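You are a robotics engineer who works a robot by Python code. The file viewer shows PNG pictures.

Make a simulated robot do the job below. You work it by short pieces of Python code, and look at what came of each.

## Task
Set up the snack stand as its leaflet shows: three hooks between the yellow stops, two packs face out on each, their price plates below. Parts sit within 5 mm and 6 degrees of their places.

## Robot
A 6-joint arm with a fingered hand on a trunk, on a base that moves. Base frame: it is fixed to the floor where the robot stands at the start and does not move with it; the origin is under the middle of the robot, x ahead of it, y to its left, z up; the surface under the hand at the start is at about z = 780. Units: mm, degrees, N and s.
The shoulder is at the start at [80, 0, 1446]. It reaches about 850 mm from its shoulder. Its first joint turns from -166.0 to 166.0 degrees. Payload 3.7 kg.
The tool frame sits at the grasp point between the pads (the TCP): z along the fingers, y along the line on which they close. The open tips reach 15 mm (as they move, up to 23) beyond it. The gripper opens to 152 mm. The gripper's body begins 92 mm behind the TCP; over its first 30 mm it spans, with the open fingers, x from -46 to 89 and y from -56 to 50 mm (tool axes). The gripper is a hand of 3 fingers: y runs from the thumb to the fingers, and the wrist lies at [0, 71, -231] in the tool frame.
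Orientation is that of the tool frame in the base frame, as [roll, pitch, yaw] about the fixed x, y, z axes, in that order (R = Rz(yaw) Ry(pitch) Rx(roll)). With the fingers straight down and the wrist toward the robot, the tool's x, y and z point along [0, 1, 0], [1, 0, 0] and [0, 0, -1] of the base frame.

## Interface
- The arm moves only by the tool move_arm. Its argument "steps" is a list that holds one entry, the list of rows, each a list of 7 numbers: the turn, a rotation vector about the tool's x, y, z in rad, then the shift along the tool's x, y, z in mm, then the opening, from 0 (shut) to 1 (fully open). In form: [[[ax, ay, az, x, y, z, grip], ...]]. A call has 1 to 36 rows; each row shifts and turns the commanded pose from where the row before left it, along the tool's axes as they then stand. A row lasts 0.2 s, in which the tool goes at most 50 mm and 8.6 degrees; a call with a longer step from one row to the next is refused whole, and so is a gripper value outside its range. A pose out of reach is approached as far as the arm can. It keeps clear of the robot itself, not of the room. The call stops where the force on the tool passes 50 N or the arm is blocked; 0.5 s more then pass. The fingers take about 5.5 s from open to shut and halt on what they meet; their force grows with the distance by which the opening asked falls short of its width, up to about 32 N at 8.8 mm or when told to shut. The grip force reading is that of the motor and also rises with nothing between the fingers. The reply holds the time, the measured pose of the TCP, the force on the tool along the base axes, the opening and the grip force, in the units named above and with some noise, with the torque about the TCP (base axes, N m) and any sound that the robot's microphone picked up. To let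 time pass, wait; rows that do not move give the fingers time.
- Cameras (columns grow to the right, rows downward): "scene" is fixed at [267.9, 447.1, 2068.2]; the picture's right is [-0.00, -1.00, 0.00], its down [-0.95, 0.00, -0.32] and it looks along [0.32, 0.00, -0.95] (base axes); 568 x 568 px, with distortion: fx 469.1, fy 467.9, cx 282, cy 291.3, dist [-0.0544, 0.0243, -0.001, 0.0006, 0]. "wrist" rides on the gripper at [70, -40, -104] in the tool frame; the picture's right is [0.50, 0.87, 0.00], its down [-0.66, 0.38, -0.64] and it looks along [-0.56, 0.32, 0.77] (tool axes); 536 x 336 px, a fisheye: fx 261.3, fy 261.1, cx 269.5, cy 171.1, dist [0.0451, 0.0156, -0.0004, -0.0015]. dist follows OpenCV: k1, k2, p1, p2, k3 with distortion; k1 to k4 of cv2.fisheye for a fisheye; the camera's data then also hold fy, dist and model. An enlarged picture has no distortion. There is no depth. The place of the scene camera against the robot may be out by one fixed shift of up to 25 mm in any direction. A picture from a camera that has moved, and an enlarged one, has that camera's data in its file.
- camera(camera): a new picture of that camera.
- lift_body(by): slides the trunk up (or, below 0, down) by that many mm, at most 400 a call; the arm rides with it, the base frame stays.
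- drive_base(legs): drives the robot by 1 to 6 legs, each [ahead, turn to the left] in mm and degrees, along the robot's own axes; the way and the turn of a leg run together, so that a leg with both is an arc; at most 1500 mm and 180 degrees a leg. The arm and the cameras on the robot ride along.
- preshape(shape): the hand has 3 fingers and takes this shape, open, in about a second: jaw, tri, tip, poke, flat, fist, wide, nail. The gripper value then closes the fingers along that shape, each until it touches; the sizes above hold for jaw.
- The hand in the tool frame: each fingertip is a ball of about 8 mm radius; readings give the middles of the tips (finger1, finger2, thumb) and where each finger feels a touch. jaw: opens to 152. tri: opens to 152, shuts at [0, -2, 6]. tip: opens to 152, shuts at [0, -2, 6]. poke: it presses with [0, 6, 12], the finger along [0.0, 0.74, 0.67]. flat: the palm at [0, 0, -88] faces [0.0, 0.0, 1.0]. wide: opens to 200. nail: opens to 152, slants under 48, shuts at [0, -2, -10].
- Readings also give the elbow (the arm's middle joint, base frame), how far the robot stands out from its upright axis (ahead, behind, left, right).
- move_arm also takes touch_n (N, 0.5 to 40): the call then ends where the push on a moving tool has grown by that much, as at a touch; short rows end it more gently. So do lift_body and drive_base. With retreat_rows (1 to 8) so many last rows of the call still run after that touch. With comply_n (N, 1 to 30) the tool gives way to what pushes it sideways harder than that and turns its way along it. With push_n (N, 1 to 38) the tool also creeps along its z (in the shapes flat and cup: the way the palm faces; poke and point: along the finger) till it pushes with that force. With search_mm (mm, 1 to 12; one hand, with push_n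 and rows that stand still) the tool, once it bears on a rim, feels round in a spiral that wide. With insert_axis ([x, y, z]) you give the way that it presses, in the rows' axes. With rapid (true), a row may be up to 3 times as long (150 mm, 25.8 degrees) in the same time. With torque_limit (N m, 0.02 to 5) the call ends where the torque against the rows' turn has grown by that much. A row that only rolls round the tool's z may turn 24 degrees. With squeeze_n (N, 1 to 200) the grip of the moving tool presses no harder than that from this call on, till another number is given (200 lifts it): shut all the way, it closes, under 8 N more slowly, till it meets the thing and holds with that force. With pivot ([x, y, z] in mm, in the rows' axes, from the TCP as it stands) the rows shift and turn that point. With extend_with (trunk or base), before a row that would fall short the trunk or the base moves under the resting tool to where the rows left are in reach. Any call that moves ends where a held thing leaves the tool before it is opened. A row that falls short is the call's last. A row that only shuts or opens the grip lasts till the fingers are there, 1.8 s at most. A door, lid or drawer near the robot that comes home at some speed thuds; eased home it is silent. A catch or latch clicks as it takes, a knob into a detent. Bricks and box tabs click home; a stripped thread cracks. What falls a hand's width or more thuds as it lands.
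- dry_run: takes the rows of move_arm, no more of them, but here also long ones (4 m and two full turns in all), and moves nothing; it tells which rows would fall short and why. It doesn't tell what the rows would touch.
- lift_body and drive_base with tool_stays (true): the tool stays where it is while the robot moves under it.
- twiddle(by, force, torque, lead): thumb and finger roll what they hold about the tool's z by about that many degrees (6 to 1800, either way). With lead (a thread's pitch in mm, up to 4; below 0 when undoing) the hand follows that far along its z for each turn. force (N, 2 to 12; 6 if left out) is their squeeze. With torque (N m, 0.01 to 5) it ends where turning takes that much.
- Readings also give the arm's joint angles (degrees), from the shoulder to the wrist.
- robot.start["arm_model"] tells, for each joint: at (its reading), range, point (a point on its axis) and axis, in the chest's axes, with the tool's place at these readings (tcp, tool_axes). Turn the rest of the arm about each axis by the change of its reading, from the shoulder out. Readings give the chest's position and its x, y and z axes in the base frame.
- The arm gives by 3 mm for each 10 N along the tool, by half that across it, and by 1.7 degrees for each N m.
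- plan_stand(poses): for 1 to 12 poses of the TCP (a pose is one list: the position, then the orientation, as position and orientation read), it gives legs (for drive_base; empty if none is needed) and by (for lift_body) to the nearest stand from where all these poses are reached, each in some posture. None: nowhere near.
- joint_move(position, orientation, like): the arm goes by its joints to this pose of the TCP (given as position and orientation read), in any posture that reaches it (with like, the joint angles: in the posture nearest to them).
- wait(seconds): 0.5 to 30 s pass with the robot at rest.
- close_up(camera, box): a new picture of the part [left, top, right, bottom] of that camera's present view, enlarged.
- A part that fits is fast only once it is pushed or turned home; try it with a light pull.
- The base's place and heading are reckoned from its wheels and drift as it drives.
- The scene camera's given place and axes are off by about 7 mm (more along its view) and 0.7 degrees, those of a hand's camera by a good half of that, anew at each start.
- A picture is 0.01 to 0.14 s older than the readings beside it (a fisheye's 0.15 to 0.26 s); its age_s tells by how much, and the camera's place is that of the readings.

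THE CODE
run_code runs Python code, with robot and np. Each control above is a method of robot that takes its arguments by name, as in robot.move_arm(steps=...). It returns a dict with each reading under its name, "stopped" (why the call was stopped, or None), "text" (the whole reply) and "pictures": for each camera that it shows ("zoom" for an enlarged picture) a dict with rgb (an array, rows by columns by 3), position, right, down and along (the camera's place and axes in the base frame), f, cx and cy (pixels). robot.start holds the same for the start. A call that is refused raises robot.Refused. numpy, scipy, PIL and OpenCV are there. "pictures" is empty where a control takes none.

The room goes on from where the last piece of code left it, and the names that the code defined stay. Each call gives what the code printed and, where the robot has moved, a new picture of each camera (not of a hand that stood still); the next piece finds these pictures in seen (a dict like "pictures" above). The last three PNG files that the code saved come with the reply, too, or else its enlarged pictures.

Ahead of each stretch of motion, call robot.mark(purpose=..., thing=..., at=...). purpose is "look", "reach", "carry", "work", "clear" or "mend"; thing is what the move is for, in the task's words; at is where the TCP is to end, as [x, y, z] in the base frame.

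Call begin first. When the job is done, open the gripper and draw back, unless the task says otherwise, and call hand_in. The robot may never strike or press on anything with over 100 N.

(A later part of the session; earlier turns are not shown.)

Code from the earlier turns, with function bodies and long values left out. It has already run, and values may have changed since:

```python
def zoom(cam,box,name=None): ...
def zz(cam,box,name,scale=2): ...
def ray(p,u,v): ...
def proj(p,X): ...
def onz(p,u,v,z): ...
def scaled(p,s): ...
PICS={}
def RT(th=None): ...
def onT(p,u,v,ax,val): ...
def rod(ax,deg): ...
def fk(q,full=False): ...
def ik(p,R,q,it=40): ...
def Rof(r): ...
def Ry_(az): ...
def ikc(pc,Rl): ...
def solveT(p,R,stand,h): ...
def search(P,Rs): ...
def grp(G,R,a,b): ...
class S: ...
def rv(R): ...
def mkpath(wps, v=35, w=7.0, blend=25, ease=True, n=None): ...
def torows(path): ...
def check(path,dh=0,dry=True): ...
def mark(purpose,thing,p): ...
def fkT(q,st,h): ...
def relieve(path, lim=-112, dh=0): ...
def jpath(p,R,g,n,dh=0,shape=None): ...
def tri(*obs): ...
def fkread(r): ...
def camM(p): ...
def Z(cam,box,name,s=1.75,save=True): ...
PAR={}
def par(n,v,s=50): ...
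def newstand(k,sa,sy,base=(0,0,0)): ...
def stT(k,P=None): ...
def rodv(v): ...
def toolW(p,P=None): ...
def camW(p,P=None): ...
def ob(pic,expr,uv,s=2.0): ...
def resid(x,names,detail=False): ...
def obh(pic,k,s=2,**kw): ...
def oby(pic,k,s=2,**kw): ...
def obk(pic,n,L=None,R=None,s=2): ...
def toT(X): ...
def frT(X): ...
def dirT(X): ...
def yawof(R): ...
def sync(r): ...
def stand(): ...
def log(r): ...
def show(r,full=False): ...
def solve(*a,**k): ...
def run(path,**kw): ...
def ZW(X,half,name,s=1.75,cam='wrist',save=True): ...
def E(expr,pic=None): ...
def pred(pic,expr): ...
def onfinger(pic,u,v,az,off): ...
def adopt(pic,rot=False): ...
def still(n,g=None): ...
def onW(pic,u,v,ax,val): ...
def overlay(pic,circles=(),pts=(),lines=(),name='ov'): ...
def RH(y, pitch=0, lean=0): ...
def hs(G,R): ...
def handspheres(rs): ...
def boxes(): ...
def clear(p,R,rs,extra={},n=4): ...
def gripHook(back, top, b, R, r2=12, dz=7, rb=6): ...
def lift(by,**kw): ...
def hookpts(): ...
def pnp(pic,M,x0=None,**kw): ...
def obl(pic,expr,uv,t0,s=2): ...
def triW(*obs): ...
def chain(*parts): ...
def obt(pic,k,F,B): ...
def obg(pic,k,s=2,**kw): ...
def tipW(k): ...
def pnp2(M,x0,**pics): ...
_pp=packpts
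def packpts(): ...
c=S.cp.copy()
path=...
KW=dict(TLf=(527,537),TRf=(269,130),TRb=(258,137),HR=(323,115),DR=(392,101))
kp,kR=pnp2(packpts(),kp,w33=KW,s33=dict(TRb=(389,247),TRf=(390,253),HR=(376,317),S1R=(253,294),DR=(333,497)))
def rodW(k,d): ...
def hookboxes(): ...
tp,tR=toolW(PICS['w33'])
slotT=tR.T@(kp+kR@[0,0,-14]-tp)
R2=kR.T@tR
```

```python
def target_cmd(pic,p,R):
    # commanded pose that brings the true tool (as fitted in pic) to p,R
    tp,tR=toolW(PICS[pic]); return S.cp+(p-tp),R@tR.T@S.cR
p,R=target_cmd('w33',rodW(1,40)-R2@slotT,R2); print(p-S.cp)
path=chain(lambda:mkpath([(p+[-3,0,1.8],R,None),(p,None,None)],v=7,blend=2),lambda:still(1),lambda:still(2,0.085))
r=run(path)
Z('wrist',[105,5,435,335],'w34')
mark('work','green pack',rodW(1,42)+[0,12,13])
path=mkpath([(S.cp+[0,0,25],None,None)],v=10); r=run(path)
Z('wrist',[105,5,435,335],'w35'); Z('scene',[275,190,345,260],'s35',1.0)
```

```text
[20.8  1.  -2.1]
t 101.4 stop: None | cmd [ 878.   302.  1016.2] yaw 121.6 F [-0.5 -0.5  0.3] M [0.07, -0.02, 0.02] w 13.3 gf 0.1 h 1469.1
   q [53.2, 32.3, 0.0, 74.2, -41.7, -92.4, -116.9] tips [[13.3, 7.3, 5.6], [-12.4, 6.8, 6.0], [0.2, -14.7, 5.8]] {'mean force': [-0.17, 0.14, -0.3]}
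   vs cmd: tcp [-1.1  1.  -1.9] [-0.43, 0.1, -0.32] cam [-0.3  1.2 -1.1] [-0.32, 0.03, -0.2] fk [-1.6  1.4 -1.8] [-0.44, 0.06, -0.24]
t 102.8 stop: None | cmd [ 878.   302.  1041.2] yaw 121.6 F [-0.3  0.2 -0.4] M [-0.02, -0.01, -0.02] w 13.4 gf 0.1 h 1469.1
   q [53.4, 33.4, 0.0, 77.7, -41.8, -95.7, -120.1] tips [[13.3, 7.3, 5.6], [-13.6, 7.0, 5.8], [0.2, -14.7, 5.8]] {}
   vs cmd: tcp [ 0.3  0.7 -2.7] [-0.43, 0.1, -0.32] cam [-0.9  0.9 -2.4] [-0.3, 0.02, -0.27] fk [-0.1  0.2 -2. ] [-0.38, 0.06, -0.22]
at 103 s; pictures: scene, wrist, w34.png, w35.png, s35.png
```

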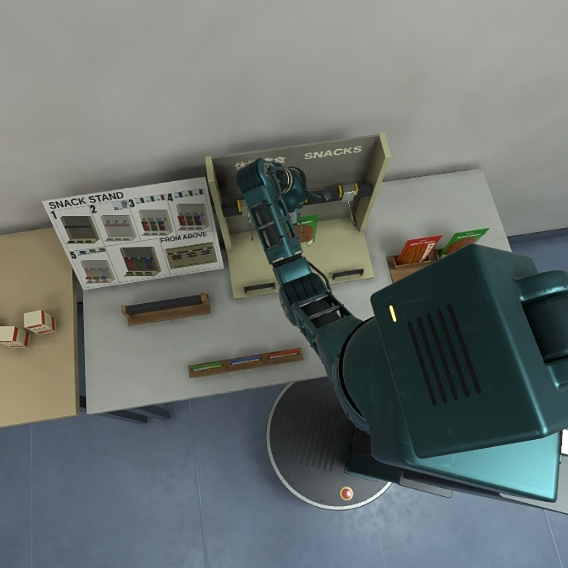

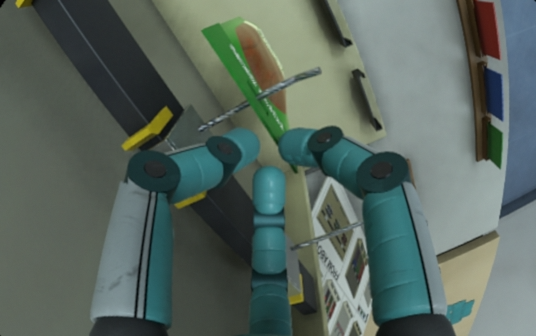

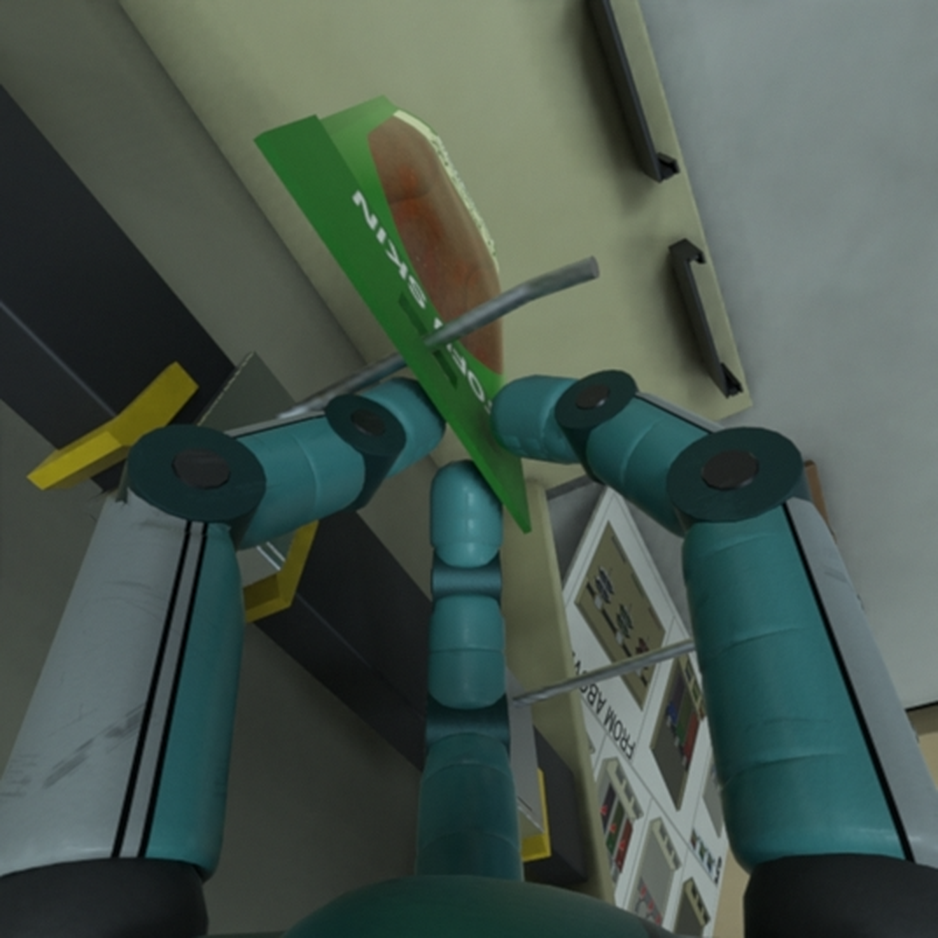

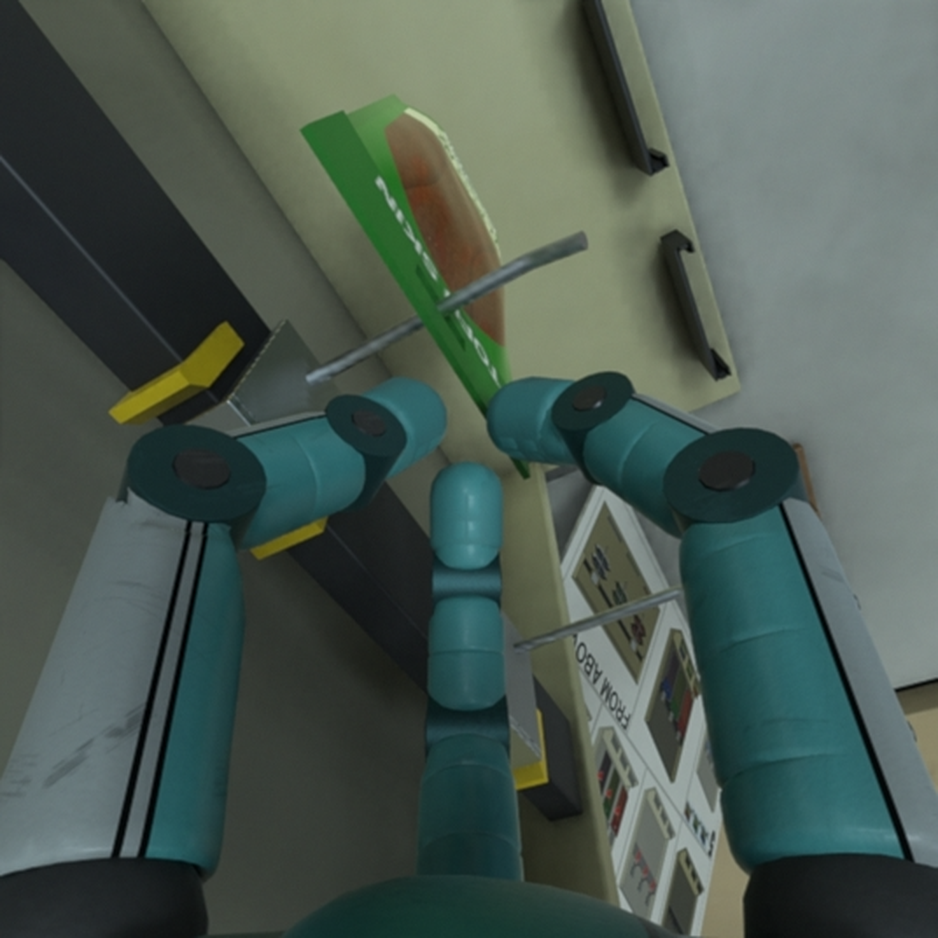

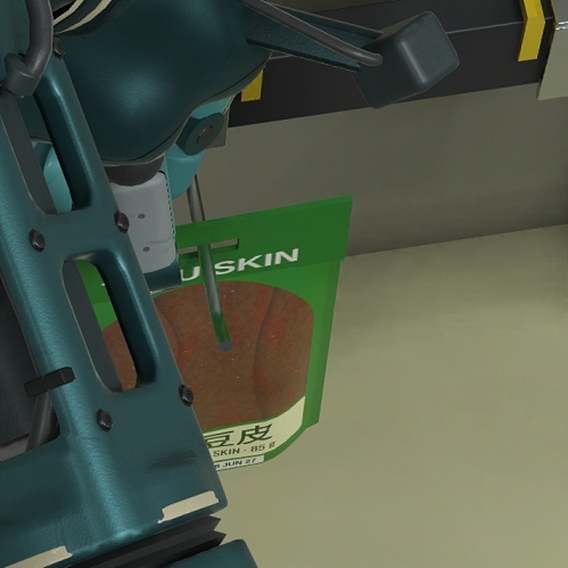

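```python
obg('w35',1,tip=(583,240),root=(310,378),DR=(288,319),FR=(228,402),bend=(530,263)); obg('w35',2,root=(516,649),FL=(543,759)); obg('s35',1,tip=(225,347))
ob('w35','(oa+od,sb+ow,oz)',(649,176)); ob('w35','(oa,sb+ow,oz)',(669,165)); ob('w35','(oa+od,sb+yp+ow,oz)',(715,382)); ob('w35','(oa,sb+yp+ow,oz)',(732,373))
solve(('gz','ga','hu'))
kp,kR=pnp2(packpts(),kp,w35=dict(TRf=(309,124),TRb=(300,131),HR=(344,110),DR=(394,94),TLf=(530,477)),s35=dict(TRb=(353,195),HR=(345,257),S1R=(240,238),DR=(319,422)))
print('slot top - rod root',kp+kR@[0,0,-14]-rodW(1,0),toolW(PICS['w35'])[0],S.cp)
RPUSH=RH(120,0,0)
def pushpose(k,d,db,r_=26): return rodW(k,d+1.15+7.5+r_/2)+[0,db,7.5+5.8]
p0,R=target_cmd('w35',pushpose(1,44,12),RPUSH); p1,R=target_cmd('w35',pushpose(1,20,12),RPUSH); print(p0-S.cp)
path=chain(lambda:mkpath([(p0+[0,0,17],R,0.23),(p0,None,None)],v=10,blend=6),lambda:mkpath([(p1,None,None)],v=5))
check(path,dry=False); r=run(path)
Z('wrist',[105,5,435,335],'w36'); Z('scene',[275,185,345,255],'s36',1.0)
```

```text
chi2 370.4 n 916
hu=4.91, ga=911.2(0.6), gz=1042.8(0.8)
  bad w4 (ha,hb1-hw,hz) [-2.9  5.2]
pos [ 872.1  277.2 1020.1] rot [-1.   0.1  1.1] res [0, 0, -1, 0, 0, -1, 2, 0, 0, 0, -2, 0, 1, 1, -1, 1, 0, -2]
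slot top - rod root [-39.1   0.5  -0.4] [ 877.2  302.3 1037.2] [ 878.   302.  1041.2]
[-31.7 -13.9 -17.4]
rows 14 min margin 16.2 at row 3 [  56.2   27.4    0.    89.9  -37.7  -98.8 -122.9] last [  57.1   29.7    0.    82.1  -36.6  -93.9 -119.8] 504
t 105.8 stop: None | cmd [ 870.3  288.  1023.8] yaw 120.4 F [-0.3  0.4  0.6] M [0.02, -0.01, 0.03] w 35.0 gf 0.1 h 1469.1
   q [56.8, 29.7, 0.0, 81.4, -37.2, -93.6, -119.3] tips [[22.2, 12.5, 5.9], [-21.5, 13.6, 5.3], [0.7, -25.4, 6.0]] {}
   vs cmd: tcp [ 0.8  0.7 -2. ] [-0.5, 0.04, -0.13] cam [-0.4 -0.  -2.5] [-0.44, 0.01, -0.1] fk [-0.5  0.2 -2.6] [-0.51, 0.13, -0.13]
at 106 s; pictures: scene, wrist, w36.png, s36.png
```

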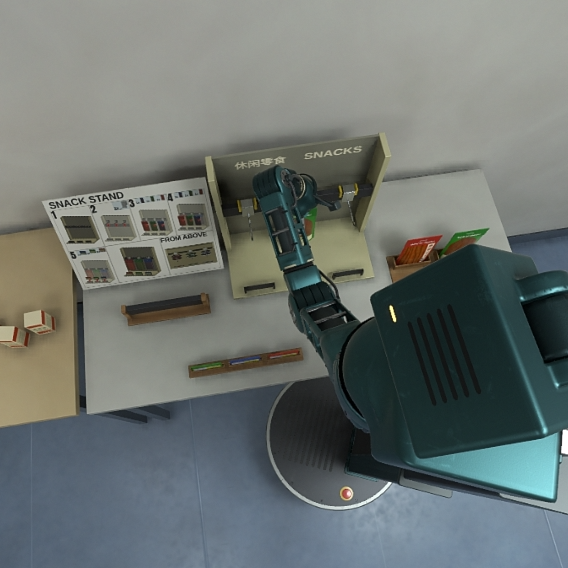

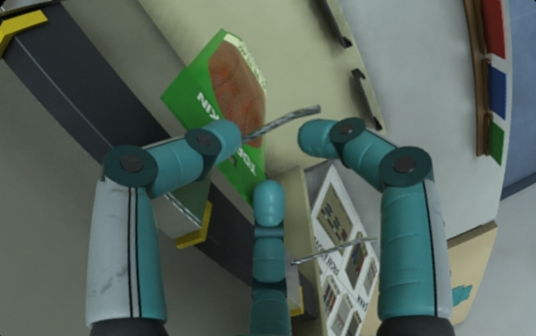

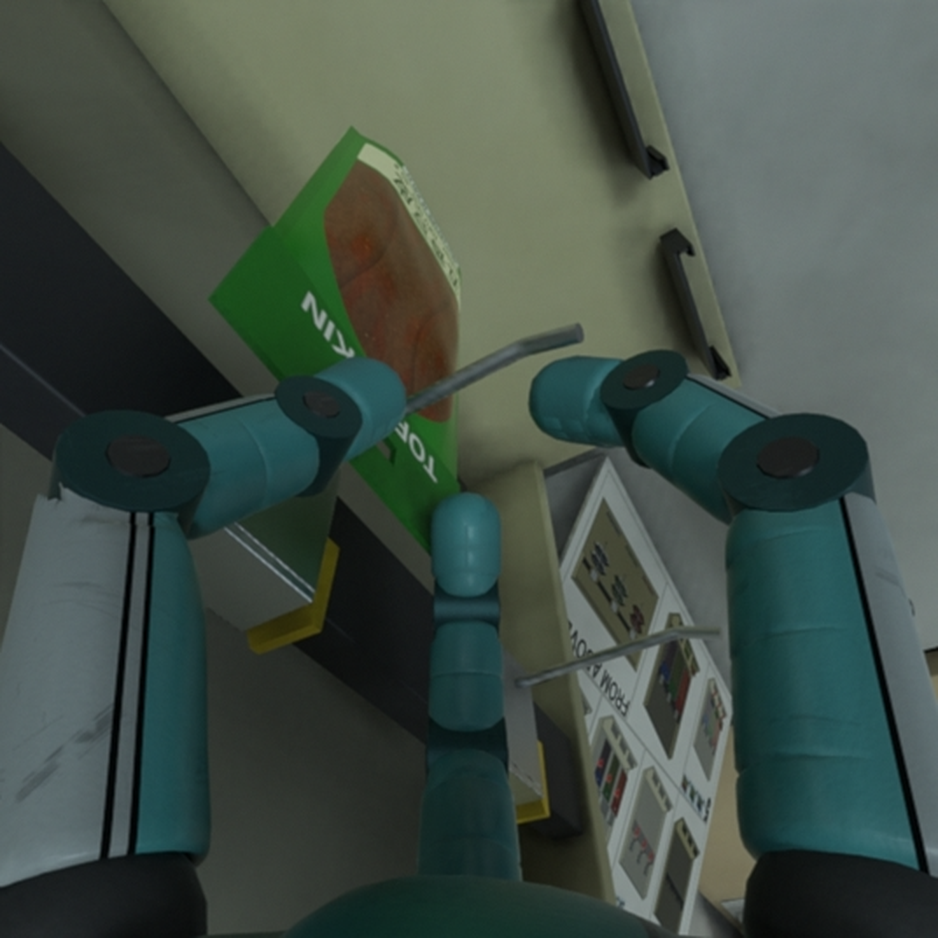

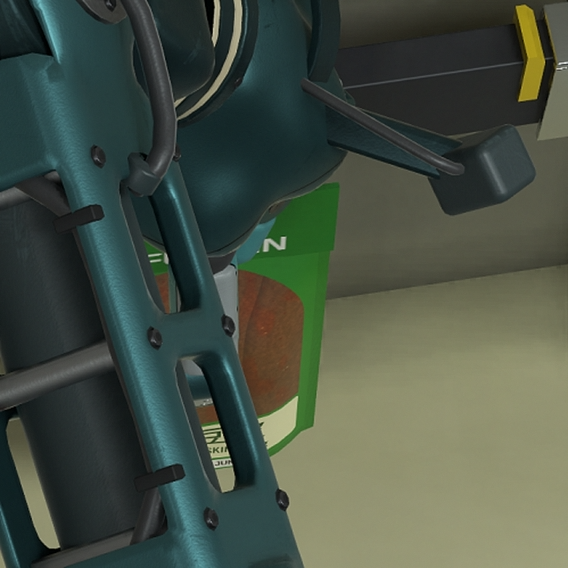

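```python
obg('w36',1,tip=(580,334),FL=(313,601),bend=(522,349)); obg('w36',2,root=(518,683),FL=(541,798),tip=(719,633))
ob('w36','(oa+od,sb+ow,oz)',(649,180)); ob('w36','(oa,sb+ow,oz)',(669,169)); ob('w36','(oa,sb+yp+ow,oz)',(732,373))
solve(('gz','ga','hu'))
kp,kR=pnp2(packpts(),kp,w36=dict(TRb=(208,299),HR=(272,225),DR=(351,125),S1L=(392,464)),s36=dict(TRb=(341,182),HR=(333,250),DR=(314,424)))
print('slot top - rod root',kp+kR@[0,0,-14]-rodW(1,0),toolW(PICS['w36'])[0],pushpose(1,20,12))
```

```text
chi2 381.7 n 934
hu=4.88, ga=911.3(0.6), gz=1042.7(0.8)
  bad w4 (ha,hb1-hw,hz) [-3.   5.2]
pos [ 892.7  277.8 1019.5] rot [-1.5  1.6 -1.9] res [-1, 1, -3, -1, -1, 1, 1, 2, -3, 3, 2, 3, 0, 1]
slot top - rod root [-18.9   1.   -0.9] [ 868.5  288.6 1021.6] [ 869.7  288.3 1019.7]
at 106 s; pictures: none, as the robot has not moved
```

```python
S.cp=S.mp.copy(); S.cR=S.mR.copy()
def gripPack(n,off,R,depth=8): return E('(ka%s+3.2,kb%s+%f,kz-%f)'%(n,n,off,depth))-R[:,2]*5.8
mark('clear','green pack',S.cp+[-14,0,22])
path=mkpath([(S.cp+[-6,0,3],None,None),(S.cp+[-14,0,22],None,None)],n=3,ease=False,blend=4); r=run(path)
RG=RH(120,0,-12); K=gripPack('FL',28,RG)
mark('reach','blue pack',K)
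path=mkpath([(S.cp+[-60,-45,15],None,None),(K+[15,25,65],RG,0.2),(K+[0,0,30],None,None)],v=42,blend=50); check(path)
r=run(path)
Z('wrist',[120,0,420,300],'w37'); Z('scene',[265,180,345,260],'s37',1.3)
for n in ('FL','BL','MR'): print(n,pred('w37','(ka%s,kb%s+kw,kz)'%(n,n)),pred('w37','(ka%s,kb%s-kw,kz)'%(n,n)))
```

```text
t 106.8 stop: None | cmd [ 856.3  288.3 1043.5] yaw 120.3 F [-0.2  0.5  0.1] M [0.05, -0.03, -0.01] w 35.0 gf 0.0 h 1469.1
   q [56.6, 28.4, 0.0, 89.0, -37.7, -98.5, -122.9] tips [[22.2, 12.5, 5.9], [-21.5, 13.6, 5.3], [0.7, -25.4, 6.0]] {}
   vs cmd: tcp [-0.5 -0.4  0.7] [-0.1, -0.08, -0.01] cam [-1.  -0.7  0.7] [0.01, -0.14, -0.01] fk [-0.2 -1.   1.2] [-0.04, -0.15, 0.02]
rows 12 min margin 5.9 at row 11 [ 110.1   -3.     0.   116.1  -18.1  -65.7 -166.1] last [ 110.1   -3.     0.   116.1  -18.1  -65.7 -166.1] 385
every row is in reach
fingertips at the last pose, as now bent (base frame): [[594.0, 71.0, 979.0], [628.0, 99.0, 974.0], [636.0, 57.0, 983.0]]
t 109.7 stop: None | cmd [615.5 -20.7 984.2] yaw 120.6 F [-0.5 -0.  -0.1] M [-0.02, 0.01, 0.03] w 33.2 gf 0.0 h 1469.1
   q [110.4, -3.0, 0.0, 116.3, -17.8, -65.7, -166.5] tips [[20.6, 12.1, 6.1], [-20.9, 12.3, 6.3], [-0.2, -24.0, 6.0]] {}
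   vs cmd: tcp [-0.8  0.9  0.7] [0.01, 0.04, 0.08] cam [-2.3 -0.7  0.8] [0.05, 0.05, 0.11] fk [-1.7 -0.2  0.7] [0.02, 0.07, 0.12]
FL [516.5 543.1] [299.5 167.4]
BL [ 51.6 745.2] [-194.8  523.8]
MR [-114.3  234.6] [-605.9 -336.4]
at 110 s; pictures: scene, wrist, w37.png, s37.png
```

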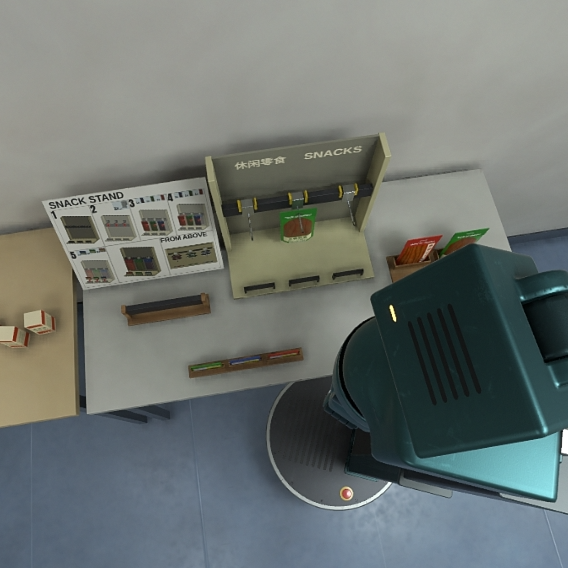

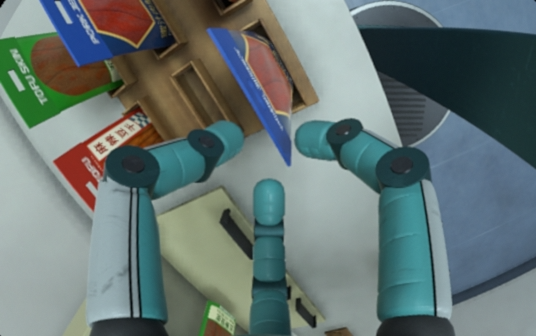

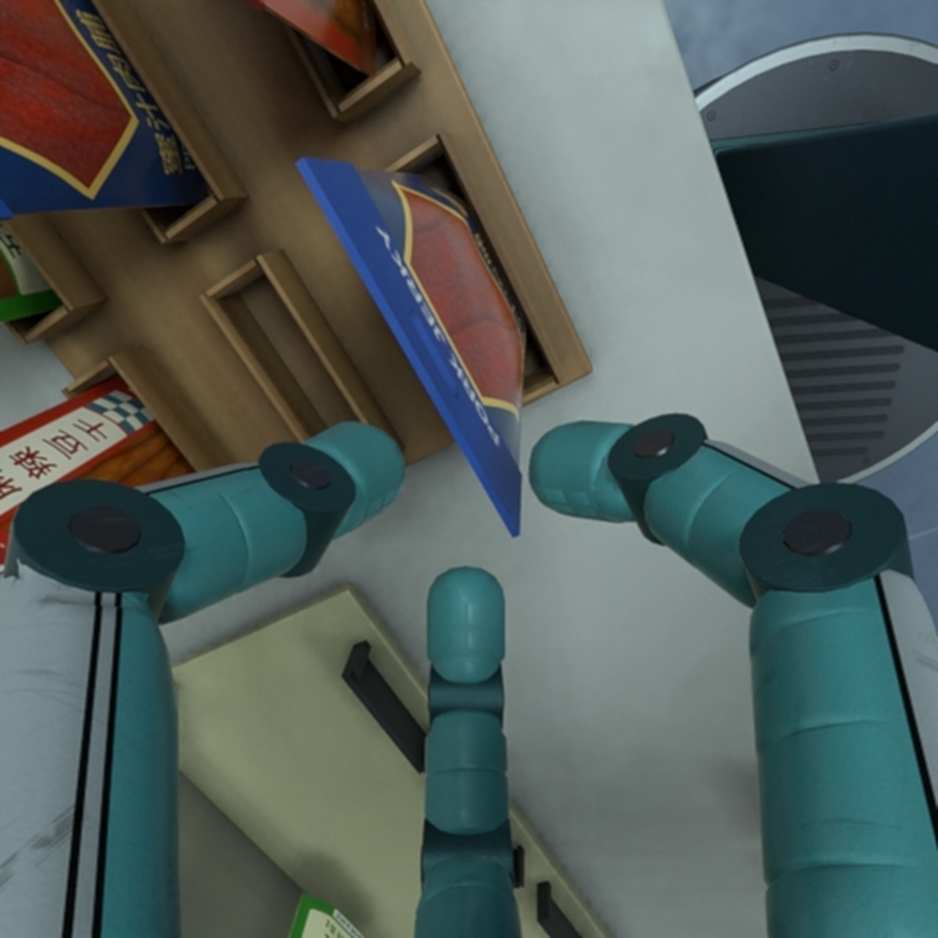

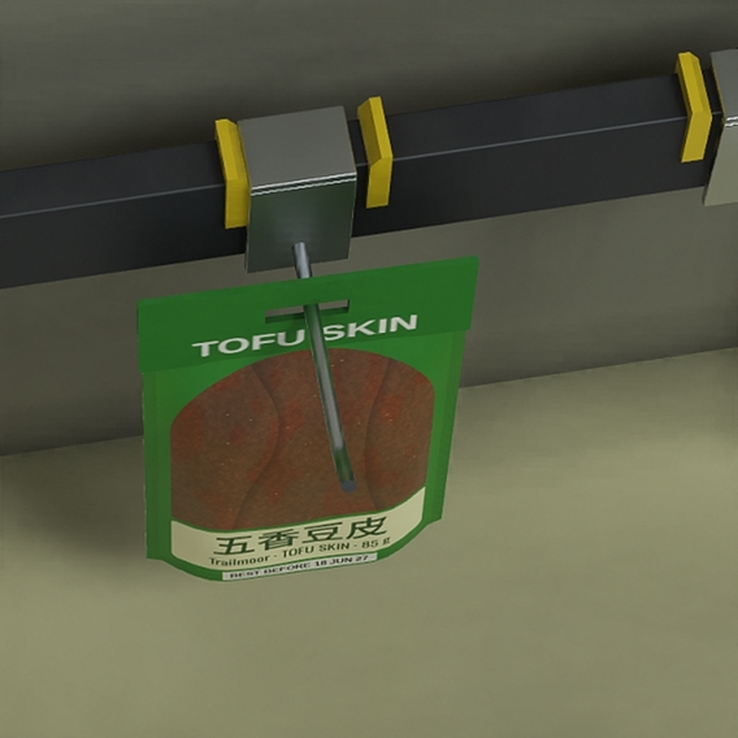

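```python
def hung(pic,k,L,R):
    z=PAR['gz']-PAR['hr']+14; a=onW(pic,*L,2,z); b=onW(pic,*R,2,z); m=(a+b)/2-[1.15,0,0]
    print('hook',k,'from face %.1f'%(PAR['ga']-m[0]),'side %.1f'%(m[1]-PAR['sb']-(k-1)*130),'yaw %.1f'%np.degrees(np.arctan2(b[0]-a[0],a[1]-b[1])),'width %.1f'%np.linalg.norm(a-b))
hung('s37',1,(138,299),(479,256))
obk('w37','FL',(517,536),(299,160)); ob('w37','(sf,sb-sw,sz)',(351,586),3); ob('w37','(oa+od,sb-yp-ow,oz)',(342,675)); ob('w37','(oa,sb-yp-ow,sz)',(366,640))
solve(('kz','kaFL','kbFL'))
def pick(pic,n,off,RG,thing,k,depth=8,up=48):
    p,R=target_cmd(pic,gripPack(n,off,RG,depth),RG); print('move',p-S.cp)
    path=chain(lambda:mkpath([(p,None,None)],v=12),lambda:still(1),lambda:still(3,0.0)); r=run(path,squeeze_n=16)
    if r['stopped']: return r
    mark('carry',thing,rodW(k,36)+[0,off,10])
    return run(mkpath([(S.cp+[0,0,up],None,None)],v=14))
r=pick('w37','FL',28,RG,'blue pack',0)
Z('wrist',[105,5,435,335],'w38')
```

```text
hook 1 from face 18.6 side 2.6 yaw -1.3 width 96.0
chi2 391.2 n 944
kz=956.7(0.9), kaFL=612.3(0.6), kbFL=-50.0(0.6)
  bad w4 (ha,hb1-hw,hz) [-3.   5.2]
move [  1.7  -0.6 -31.7]
t 113.4 stop: None | cmd [617.3 -21.2 952.5] yaw 120.6 F [ 0.7 -0.  -0.7] M [-0.0, -0.02, 0.04] w 2.1 gf 15.9 h 1469.1
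   q [110.2, -3.9, 0.0, 110.1, -19.3, -59.0, -163.6] tips [[9.0, 4.5, 6.0], [-6.0, 3.0, 4.7], [-0.2, -7.4, 5.5]] {'mean force': [0.13, -0.16, 0.09], 'touch': [[4.6, 2.1, 5.7], [-2.3, 3.1, 5.3], [1.4, -2.5, 5.2]]}
   vs cmd: tcp [-1.   0.6 -0.6] [-0.04, 0.13, -0.02] cam [-1.3 -0.6  0.3] [0.04, 0.02, 0.04] fk [-1.9 -0.5  0.4] [-0.05, 0.05, -0.02]
t 114.9 stop: None | cmd [ 617.3  -21.2 1000.5] yaw 120.6 F [-0.1  0.7 -0.7] M [0.02, -0.02, 0.0] w 2.1 gf 16.7 h 1469.1
   q [110.1, -1.9, 0.0, 118.8, -17.6, -69.1, -167.3] tips [[9.0, 4.5, 6.0], [-6.0, 3.0, 4.7], [-0.2, -7.4, 5.5]] {'touch': [[4.4, 1.8, 6.3], [-2.1, 2.4, 4.5], [1.7, -3.3, 5.6]]}
   vs cmd: tcp [0.6 0.3 0.3] [-0.04, 0.13, 0.08] cam [-1.  -0.1  1.3] [-0.06, -0.1, -0.01] fk [-0.7 -0.1  0.8] [-0.04, -0.05, 0.08]
at 115 s; pictures: scene, wrist, w38.png
```

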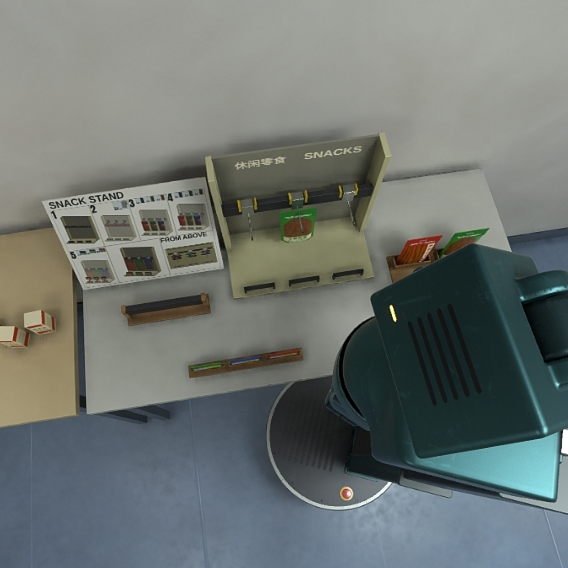

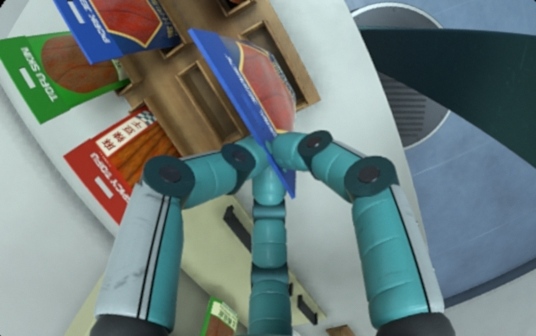

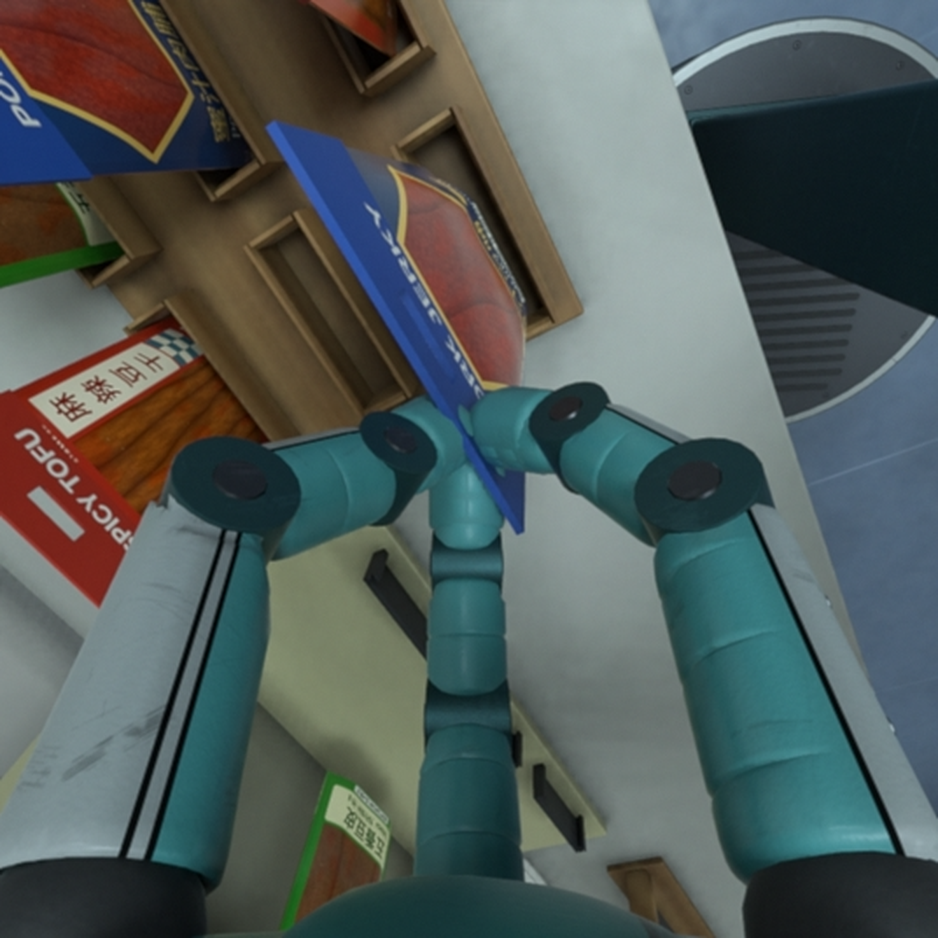

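```python
KW=dict(TRb=(265,128),TRf=(276,120),HR=(338,138),TLf=(524,531),TLb=(518,534),DR=(420,164))
kp,kR=pnp('w38',packpts(),**KW)
def carry(pic,k,kp,kR,via,gap=13):
    tp,tR=toolW(PICS[pic]); slotT=tR.T@(kp+kR@[0,0,-16]-tp); R2=kR.T@tR
    p,R=target_cmd(pic,tipW(k)+[-gap,0,1.0]-R2@slotT,R2)
    path=chain(lambda:mkpath([(v,None,None) for v in via]+[(p+[-48,-12,0],R,None),(p+[-5,0,0],None,None)],v=35,blend=40),lambda:[(p+[-2,0,0],R,0.0),(p,R,0.0)])
    check(path,dry=False); return run(path)
r=carry('w38',0,kp,kR,[S.cp+[35,105,14]])
Z('wrist',[105,5,435,335],'w39'); Z('scene',[320,190,400,270],'s39',1.2)
```

```text
w38 pos [ 612.8  -49.7 1005.6] rel [ -3.5 -28.3   3.8] rot(roll,pitch,yaw) [ 1.8 -1.8  0.9] sd [0.2 0.2 0.4 0.2 0.2 0.2] res 1.6
rows 13 min margin 7.0 at row 0 [ 107.5   -2.6    0.   119.8  -19.6  -70.3 -165. ] last [  64.7   21.7    0.    90.8  -47.3  -89.2 -130.7] 477
t 118.5 stop: None | cmd [ 825.3  171.4 1022.3] yaw 120.1 F [-0.4  0.9 -0.7] M [0.04, 0.02, -0.03] w 2.1 gf 16.3 h 1469.1
   q [64.8, 21.4, 0.0, 91.5, -47.4, -89.3, -131.1] tips [[9.0, 4.5, 6.0], [-6.0, 3.0, 4.7], [-0.2, -7.4, 5.5]] {'touch': [[4.6, 1.9, 5.8], [-2.6, 1.8, 4.3], [0.7, -2.9, 4.9]]}
   vs cmd: tcp [-1.6 -0.9  2. ] [-0.06, -0.19, -0.01] cam [-1.2 -0.4  0.6] [0.0, -0.17, 0.01] fk [-1.8 -1.   1.4] [-0.1, -0.04, 0.06]
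at 119 s; pictures: scene, wrist, w39.png, s39.png
```

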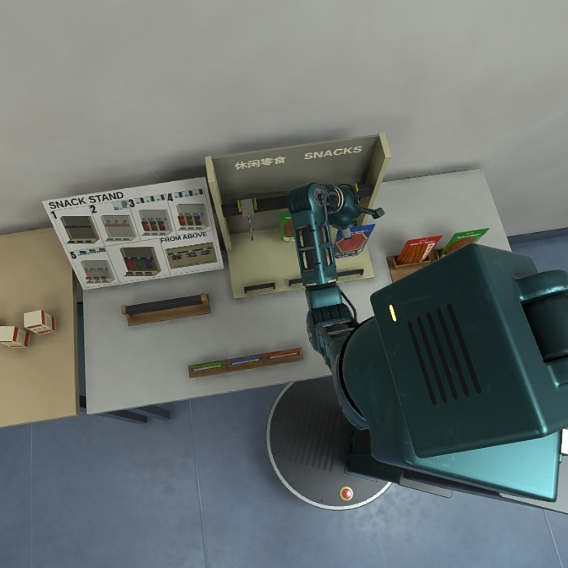

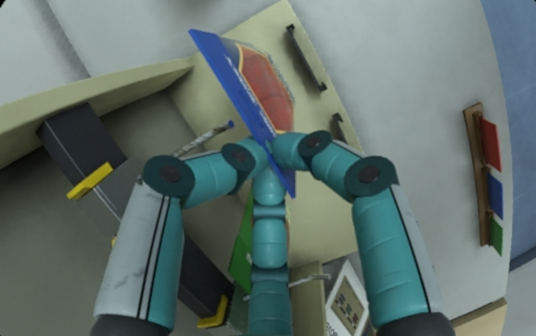

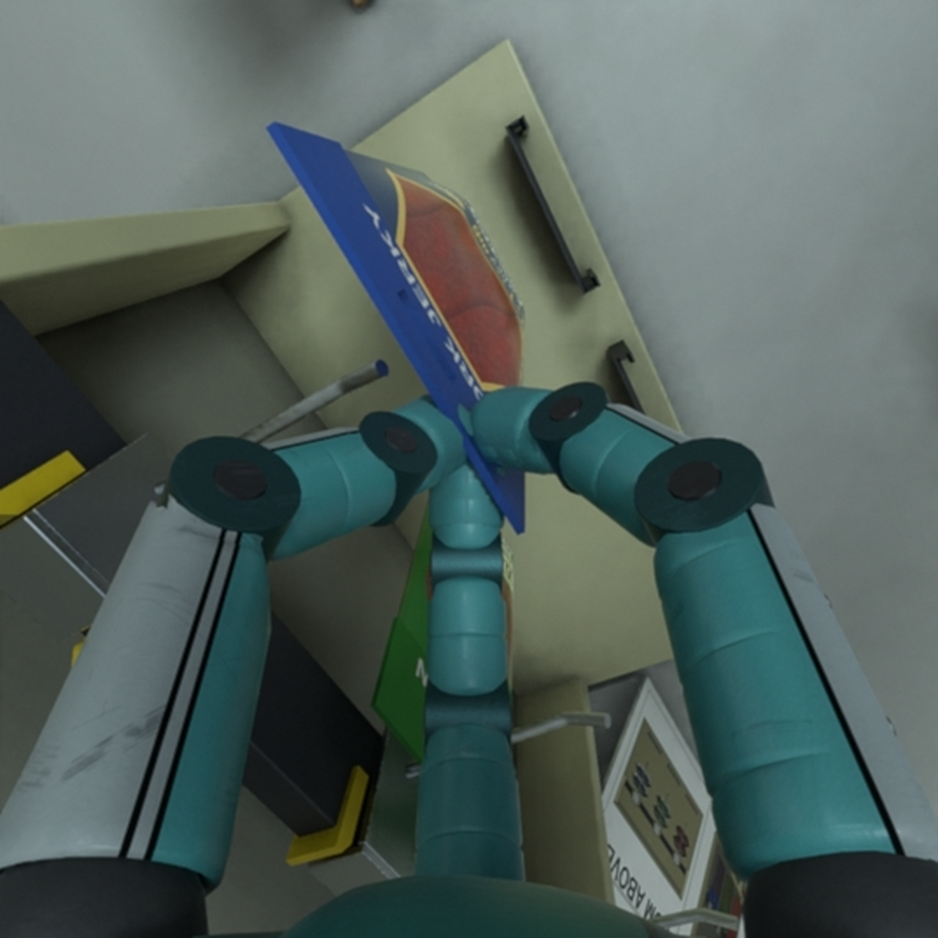

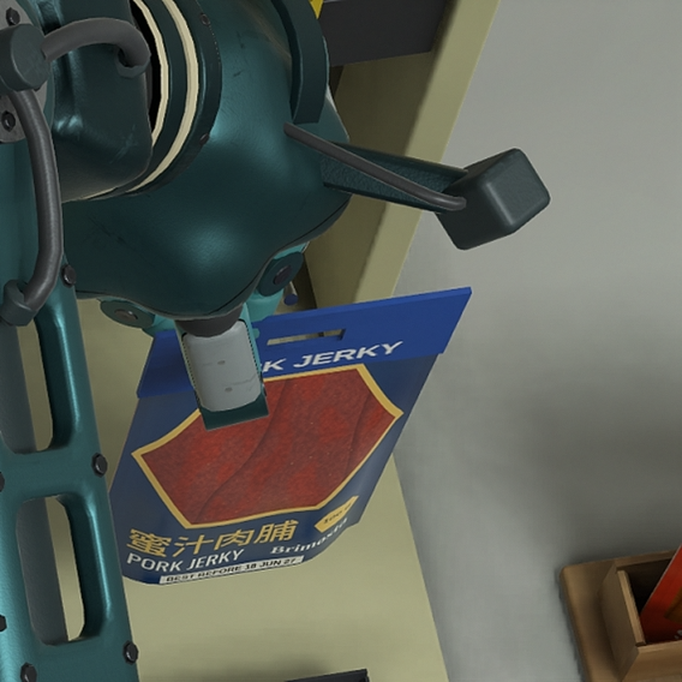

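```python
obg('w39',0,tip=(382,369),bend=(340,387),DR=(146,433),FR=(24,518)); obg('w39',1,tip=(608,721),root=(409,771),FR=(363,847),bend=(568,720)); obg('s39',0,tip=(291,299))
ob('w39','(oa+od,sb-yp+ow,oz)',(584,293)); ob('w39','(oa,sb-yp+ow,oz)',(600,284)); ob('w39','(sf,sb-sw,sz)',(508,38),3)
solve(('gz','ga','hu'))
KW=dict(TRb=(266,129),TRf=(277,121),HR=(339,141),TLf=(525,531),TLb=(519,534))
kp,kR=pnp('w39',packpts(),**KW); print('slot-tip',kp+kR@[0,0,-16]-tipW(0))
kp,kR=pnp2(packpts(),kp,w39=KW,s39=dict(TRb=(470,286),TRf=(472,292),HR=(444,352),S1R=(346,328),HL=(136,397),S1L=(269,339)))
print('slot-tip',kp+kR@[0,0,-16]-tipW(0),triW(('w39',382,369),('s39',291,299)),tipW(0))
```

```text
chi2 397.8 n 968
hu=4.88, ga=911.3(0.6), gz=1042.8(0.8)
  bad w4 (ha,hb1-hw,hz) [-3.   5.2]
w39 pos [ 820.3  142.  1027.1] rel [ -3.8 -28.4   4.2] rot(roll,pitch,yaw) [ 1.5 -0.3  0.5] sd [0.2 0.3 0.4 0.6 0.6 0.3] res 1.3
slot-tip [-13.1  -0.8  -0.2]
pos [ 820.3  141.9 1027.4] rot [ 1.7 -0.2  0.5] res [0, -1, -2, -1, 0, 0, 1, 0, -1, 1, -1, 0, -1, 1, -1, 0, -1, 1, 1, 0, -2, 1]
slot-tip [-13.2  -0.9   0.1] (array([ 833.1,  143.4, 1012. ]), [0.0, 0.0]) [ 833.5  143.3 1011.3]
at 119 s; pictures: none, as the robot has not moved
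```

```python
def rodline(k,a):
    g=PAR; s=np.clip((g['ga']-g['hl']-a)/(g['ht']-g['hl']),0,1)
    return np.array([a,g['gb%d'%k]+.6*g['gy%d'%k],g['gz']-g['hr']+s*g['hu']])
def slotpath(pic,k,kp,kR,As,dz=0.0,nb=3,db=0):
    tp,tR=toolW(PICS[pic]); s0=kp+kR@[0,0,-16]; slotT=tR.T@(s0-tp); w=rv(kR); out=[]
    e0=s0-rodline(k,s0[0]); dzs=np.broadcast_to(dz,len(As))
    for i,a in enumerate(As):
        f=min(1,(i+1)/nb); R=rodv(-w*f)@tR; s=rodline(k,a)+e0*(1-f)+f*np.array([0,db,dzs[i]])
        out.append((*target_cmd(pic,s-R@slotT,R),0.0))
    return out
ta=tipW(0)[0]
path=slotpath('w39',0,kp,kR,ta+np.array([-11,-7.5,-4,-0.5,3,6]),dz=0.8); r=run(path)
Z('wrist',[105,5,435,335],'w40'); Z('scene',[320,190,400,270],'s40',1.2)
```

```text
t 120.2 stop: None | cmd [ 844.7  172.5 1020. ] yaw 119.8 F [-0.5 -0.2 -1.2] M [0.04, 0.0, 0.01] w 2.1 gf 16.3 h 1469.1
   q [63.7, 24.9, 0.0, 84.4, -49.7, -87.7, -127.9] tips [[9.0, 4.5, 6.0], [-6.0, 3.0, 4.7], [-0.2, -7.4, 5.5]] {'touch': [[3.7, 2.1, 5.7], [-1.4, 2.6, 5.4], [1.3, -2.8, 4.6]]}
   vs cmd: tcp [-0.7  0.8  1. ] [-0.23, -0.22, 0.07] cam [-0.3  0.5  0.6] [-0.05, -0.2, -0.0] fk [-0.8  0.2  1.2] [-0.15, -0.12, 0.04]
at 120 s; pictures: scene, wrist, w40.png, s40.png
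```

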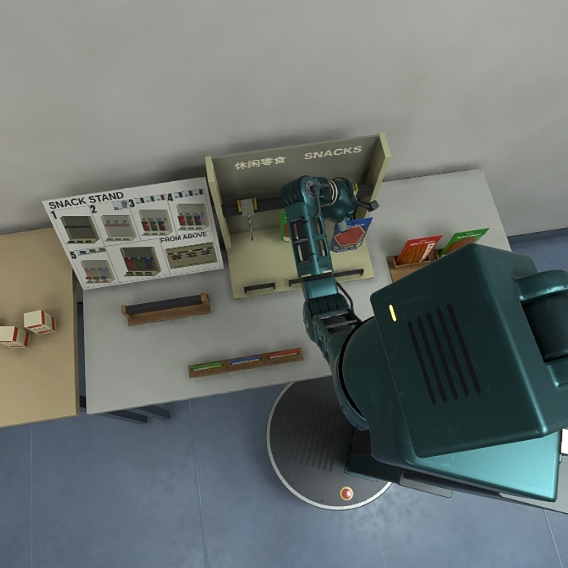

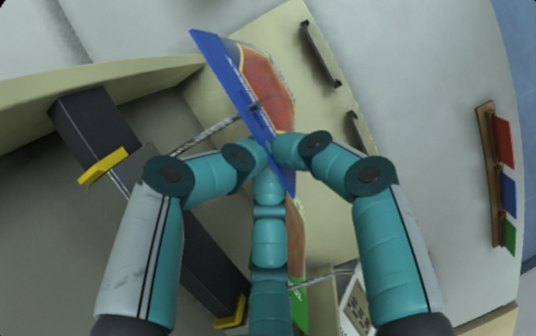

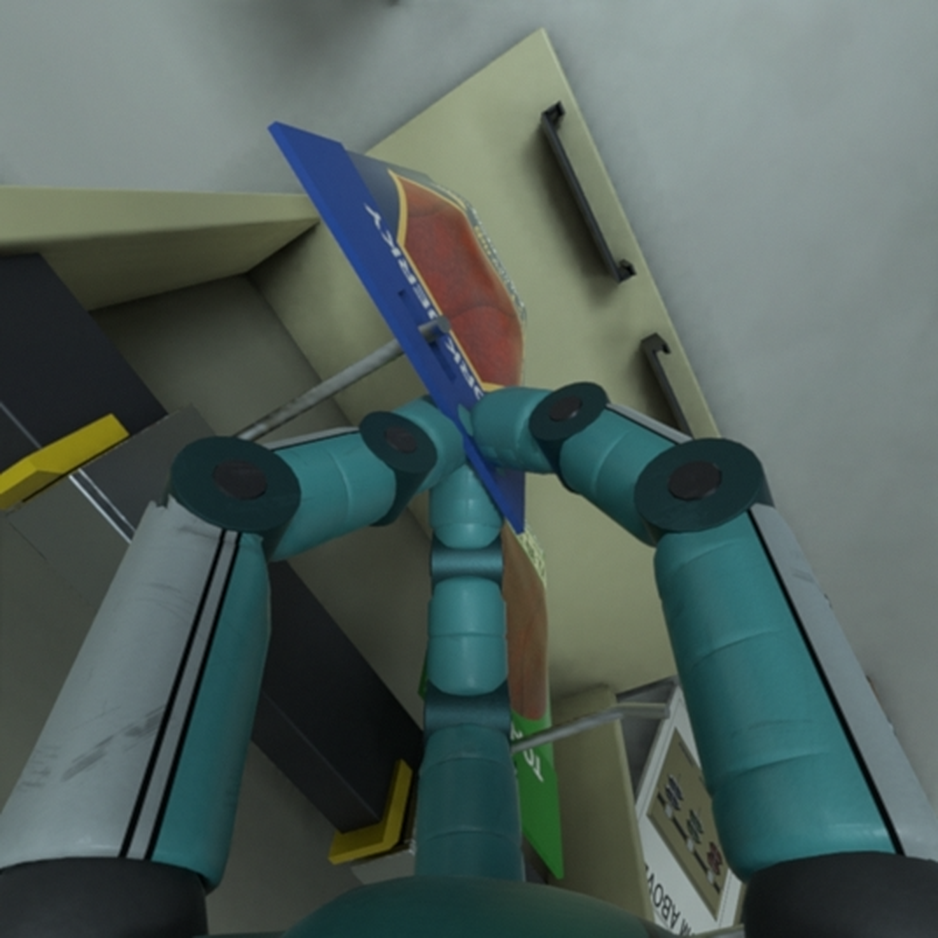

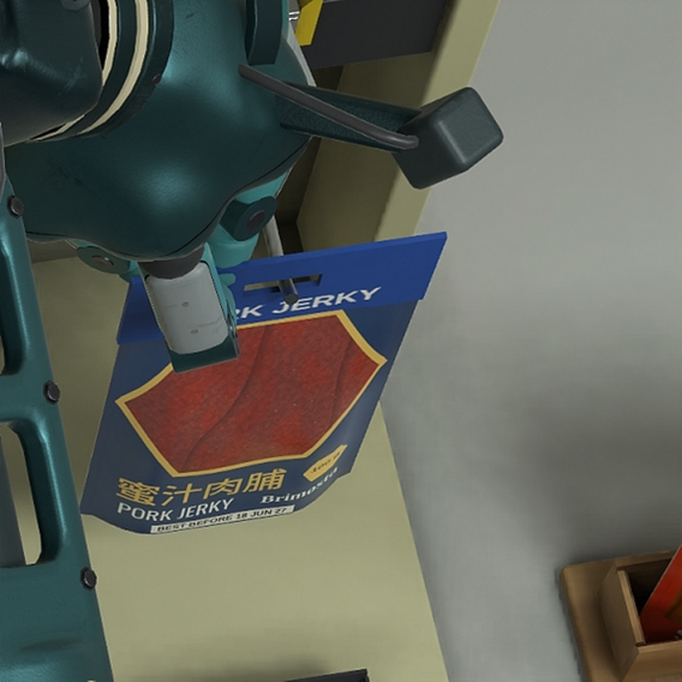

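```python
obg('w40',0,tip=(445,325),DR=(190,403),FR=(72,475)); obg('w40',1,tip=(667,713),bend=(618,709))
ob('w40','(oa+od,sb-yp+ow,oz)',(618,282)); ob('w40','(oa,sb-yp+ow,oz)',(637,273)); ob('w40','(sf,sb-sw,sz)',(544,26),3)
solve(('gz',))
kp,kR=pnp2(packpts(),kp,w40=dict(TRb=(267,129),TRf=(278,121),HR=(340,142),TLf=(525,531),TLb=(519,534)),s40=dict(TRb=(446,231),TRf=(448,237),HR=(421,299),S1R=(323,273),HL=(116,343),S1L=(245,284),DL=(79,512),DR=(350,474)))
s0=kp+kR@[0,0,-16]; print('slot-rod',s0-rodline(0,s0[0]),s0[0]-ta)
def hang(pic,k,kp,kR,d,db=0,g=0.085):
    a0=(kp+kR@[0,0,-16])[0]; a1=PAR['ga']-d; fr=np.array([.08,.22,.4,.6,.8,.94,1]); As=a0+(a1-a0)*fr
    path=slotpath(pic,k,kp,kR,As,dz=[0,0,0,0,0,-1,-2],db=db); path+=[path[-1]]+[(path[-1][0],path[-1][1],g)]*2
    return run(path)
def push(pic,k,db,thing):
    mark('work',thing,pushpose(k,20,db))
    keep=(S.cp,S.cR); S.cp,S.cR=REF
    p0,R=target_cmd(pic,pushpose(k,45,db),RPUSH); p1,R=target_cmd(pic,pushpose(k,20.8,db),RPUSH); S.cp,S.cR=keep
    path=chain(lambda:mkpath([(S.cp+[0,0,25],None,None),(p0+[0,0,18],R,0.23),(p0,None,None)],v=12,w=6,blend=7),lambda:mkpath([(p1,None,None)],v=5))
    check(path,dry=False); return run(path)
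REF=(S.cp.copy(),S.cR.copy())
r=hang('w40',0,kp,kR,40); r=push('w40',0,12,'blue pack')
Z('wrist',[105,5,435,335],'w41',1.4); Z('scene',[315,175,395,255],'s41',1.0)
```

```text
chi2 406.1 n 984
gz=1042.6(0.7)
  bad w4 (ha,hb1-hw,hz) [-3.   5.2]
pos [ 839.6  144.2 1026.1] rot [0.7 0.6 0.1] res [0, 1, -2, 2, 2, 1, 0, 2, -3, 2, 1, 1, 1, 2, 3, 1, 1, 2, 3, 1, 1, 3, 3, 0, -3, -1]
slot-rod [0.  1.1 1. ] 5.928647037481596
t 122.7 stop: None | cmd [ 876.6  171.6 1013.9] yaw 119.7 F [ 0.5 -0.4  1.4] M [0.0, 0.0, -0.01] w 13.4 gf 0.0 h 1469.1
   q [63.7, 30.0, 0.0, 74.0, -50.7, -83.6, -123.3] tips [[13.3, 7.5, 5.6], [-12.5, 8.0, 6.0], [-0.6, -16.8, 6.0]] {'mean force': [-0.26, 0.01, -0.2]}
   vs cmd: tcp [-0.5  0.2  2.2] [-0.1, -0.39, 0.13] cam [-0.9  0.5  1.2] [0.02, -0.41, 0.04] fk [-0.4  0.   1.9] [-0.06, -0.41, 0.17]
rows 16 min margin 25.4 at row 5 [  72.4   26.8    0.    89.5  -33.4  -89.6 -134.5] last [  73.7   29.4    0.    81.4  -30.8  -84.8 -132. ] 506
t 126.2 stop: None | cmd [ 870.4  155.3 1018.5] yaw 120.0 F [-0.6 -0.5 -0.7] M [0.01, -0.0, 0.01] w 34.2 gf 0.2 h 1469.1
   q [73.6, 29.2, 0.0, 82.1, -30.9, -84.9, -132.3] tips [[22.1, 13.0, 6.2], [-23.1, 13.1, 5.7], [0.2, -24.9, 5.6]] {}
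   vs cmd: tcp [-1.4 -0.   1.4] [-0.2, -0.05, 0.26] cam [-2.3  0.8  1.6] [-0.2, -0.14, 0.25] fk [-0.7  0.   1.9] [-0.22, -0.17, 0.24]
at 126 s; pictures: scene, wrist, w41.png, s41.png
```

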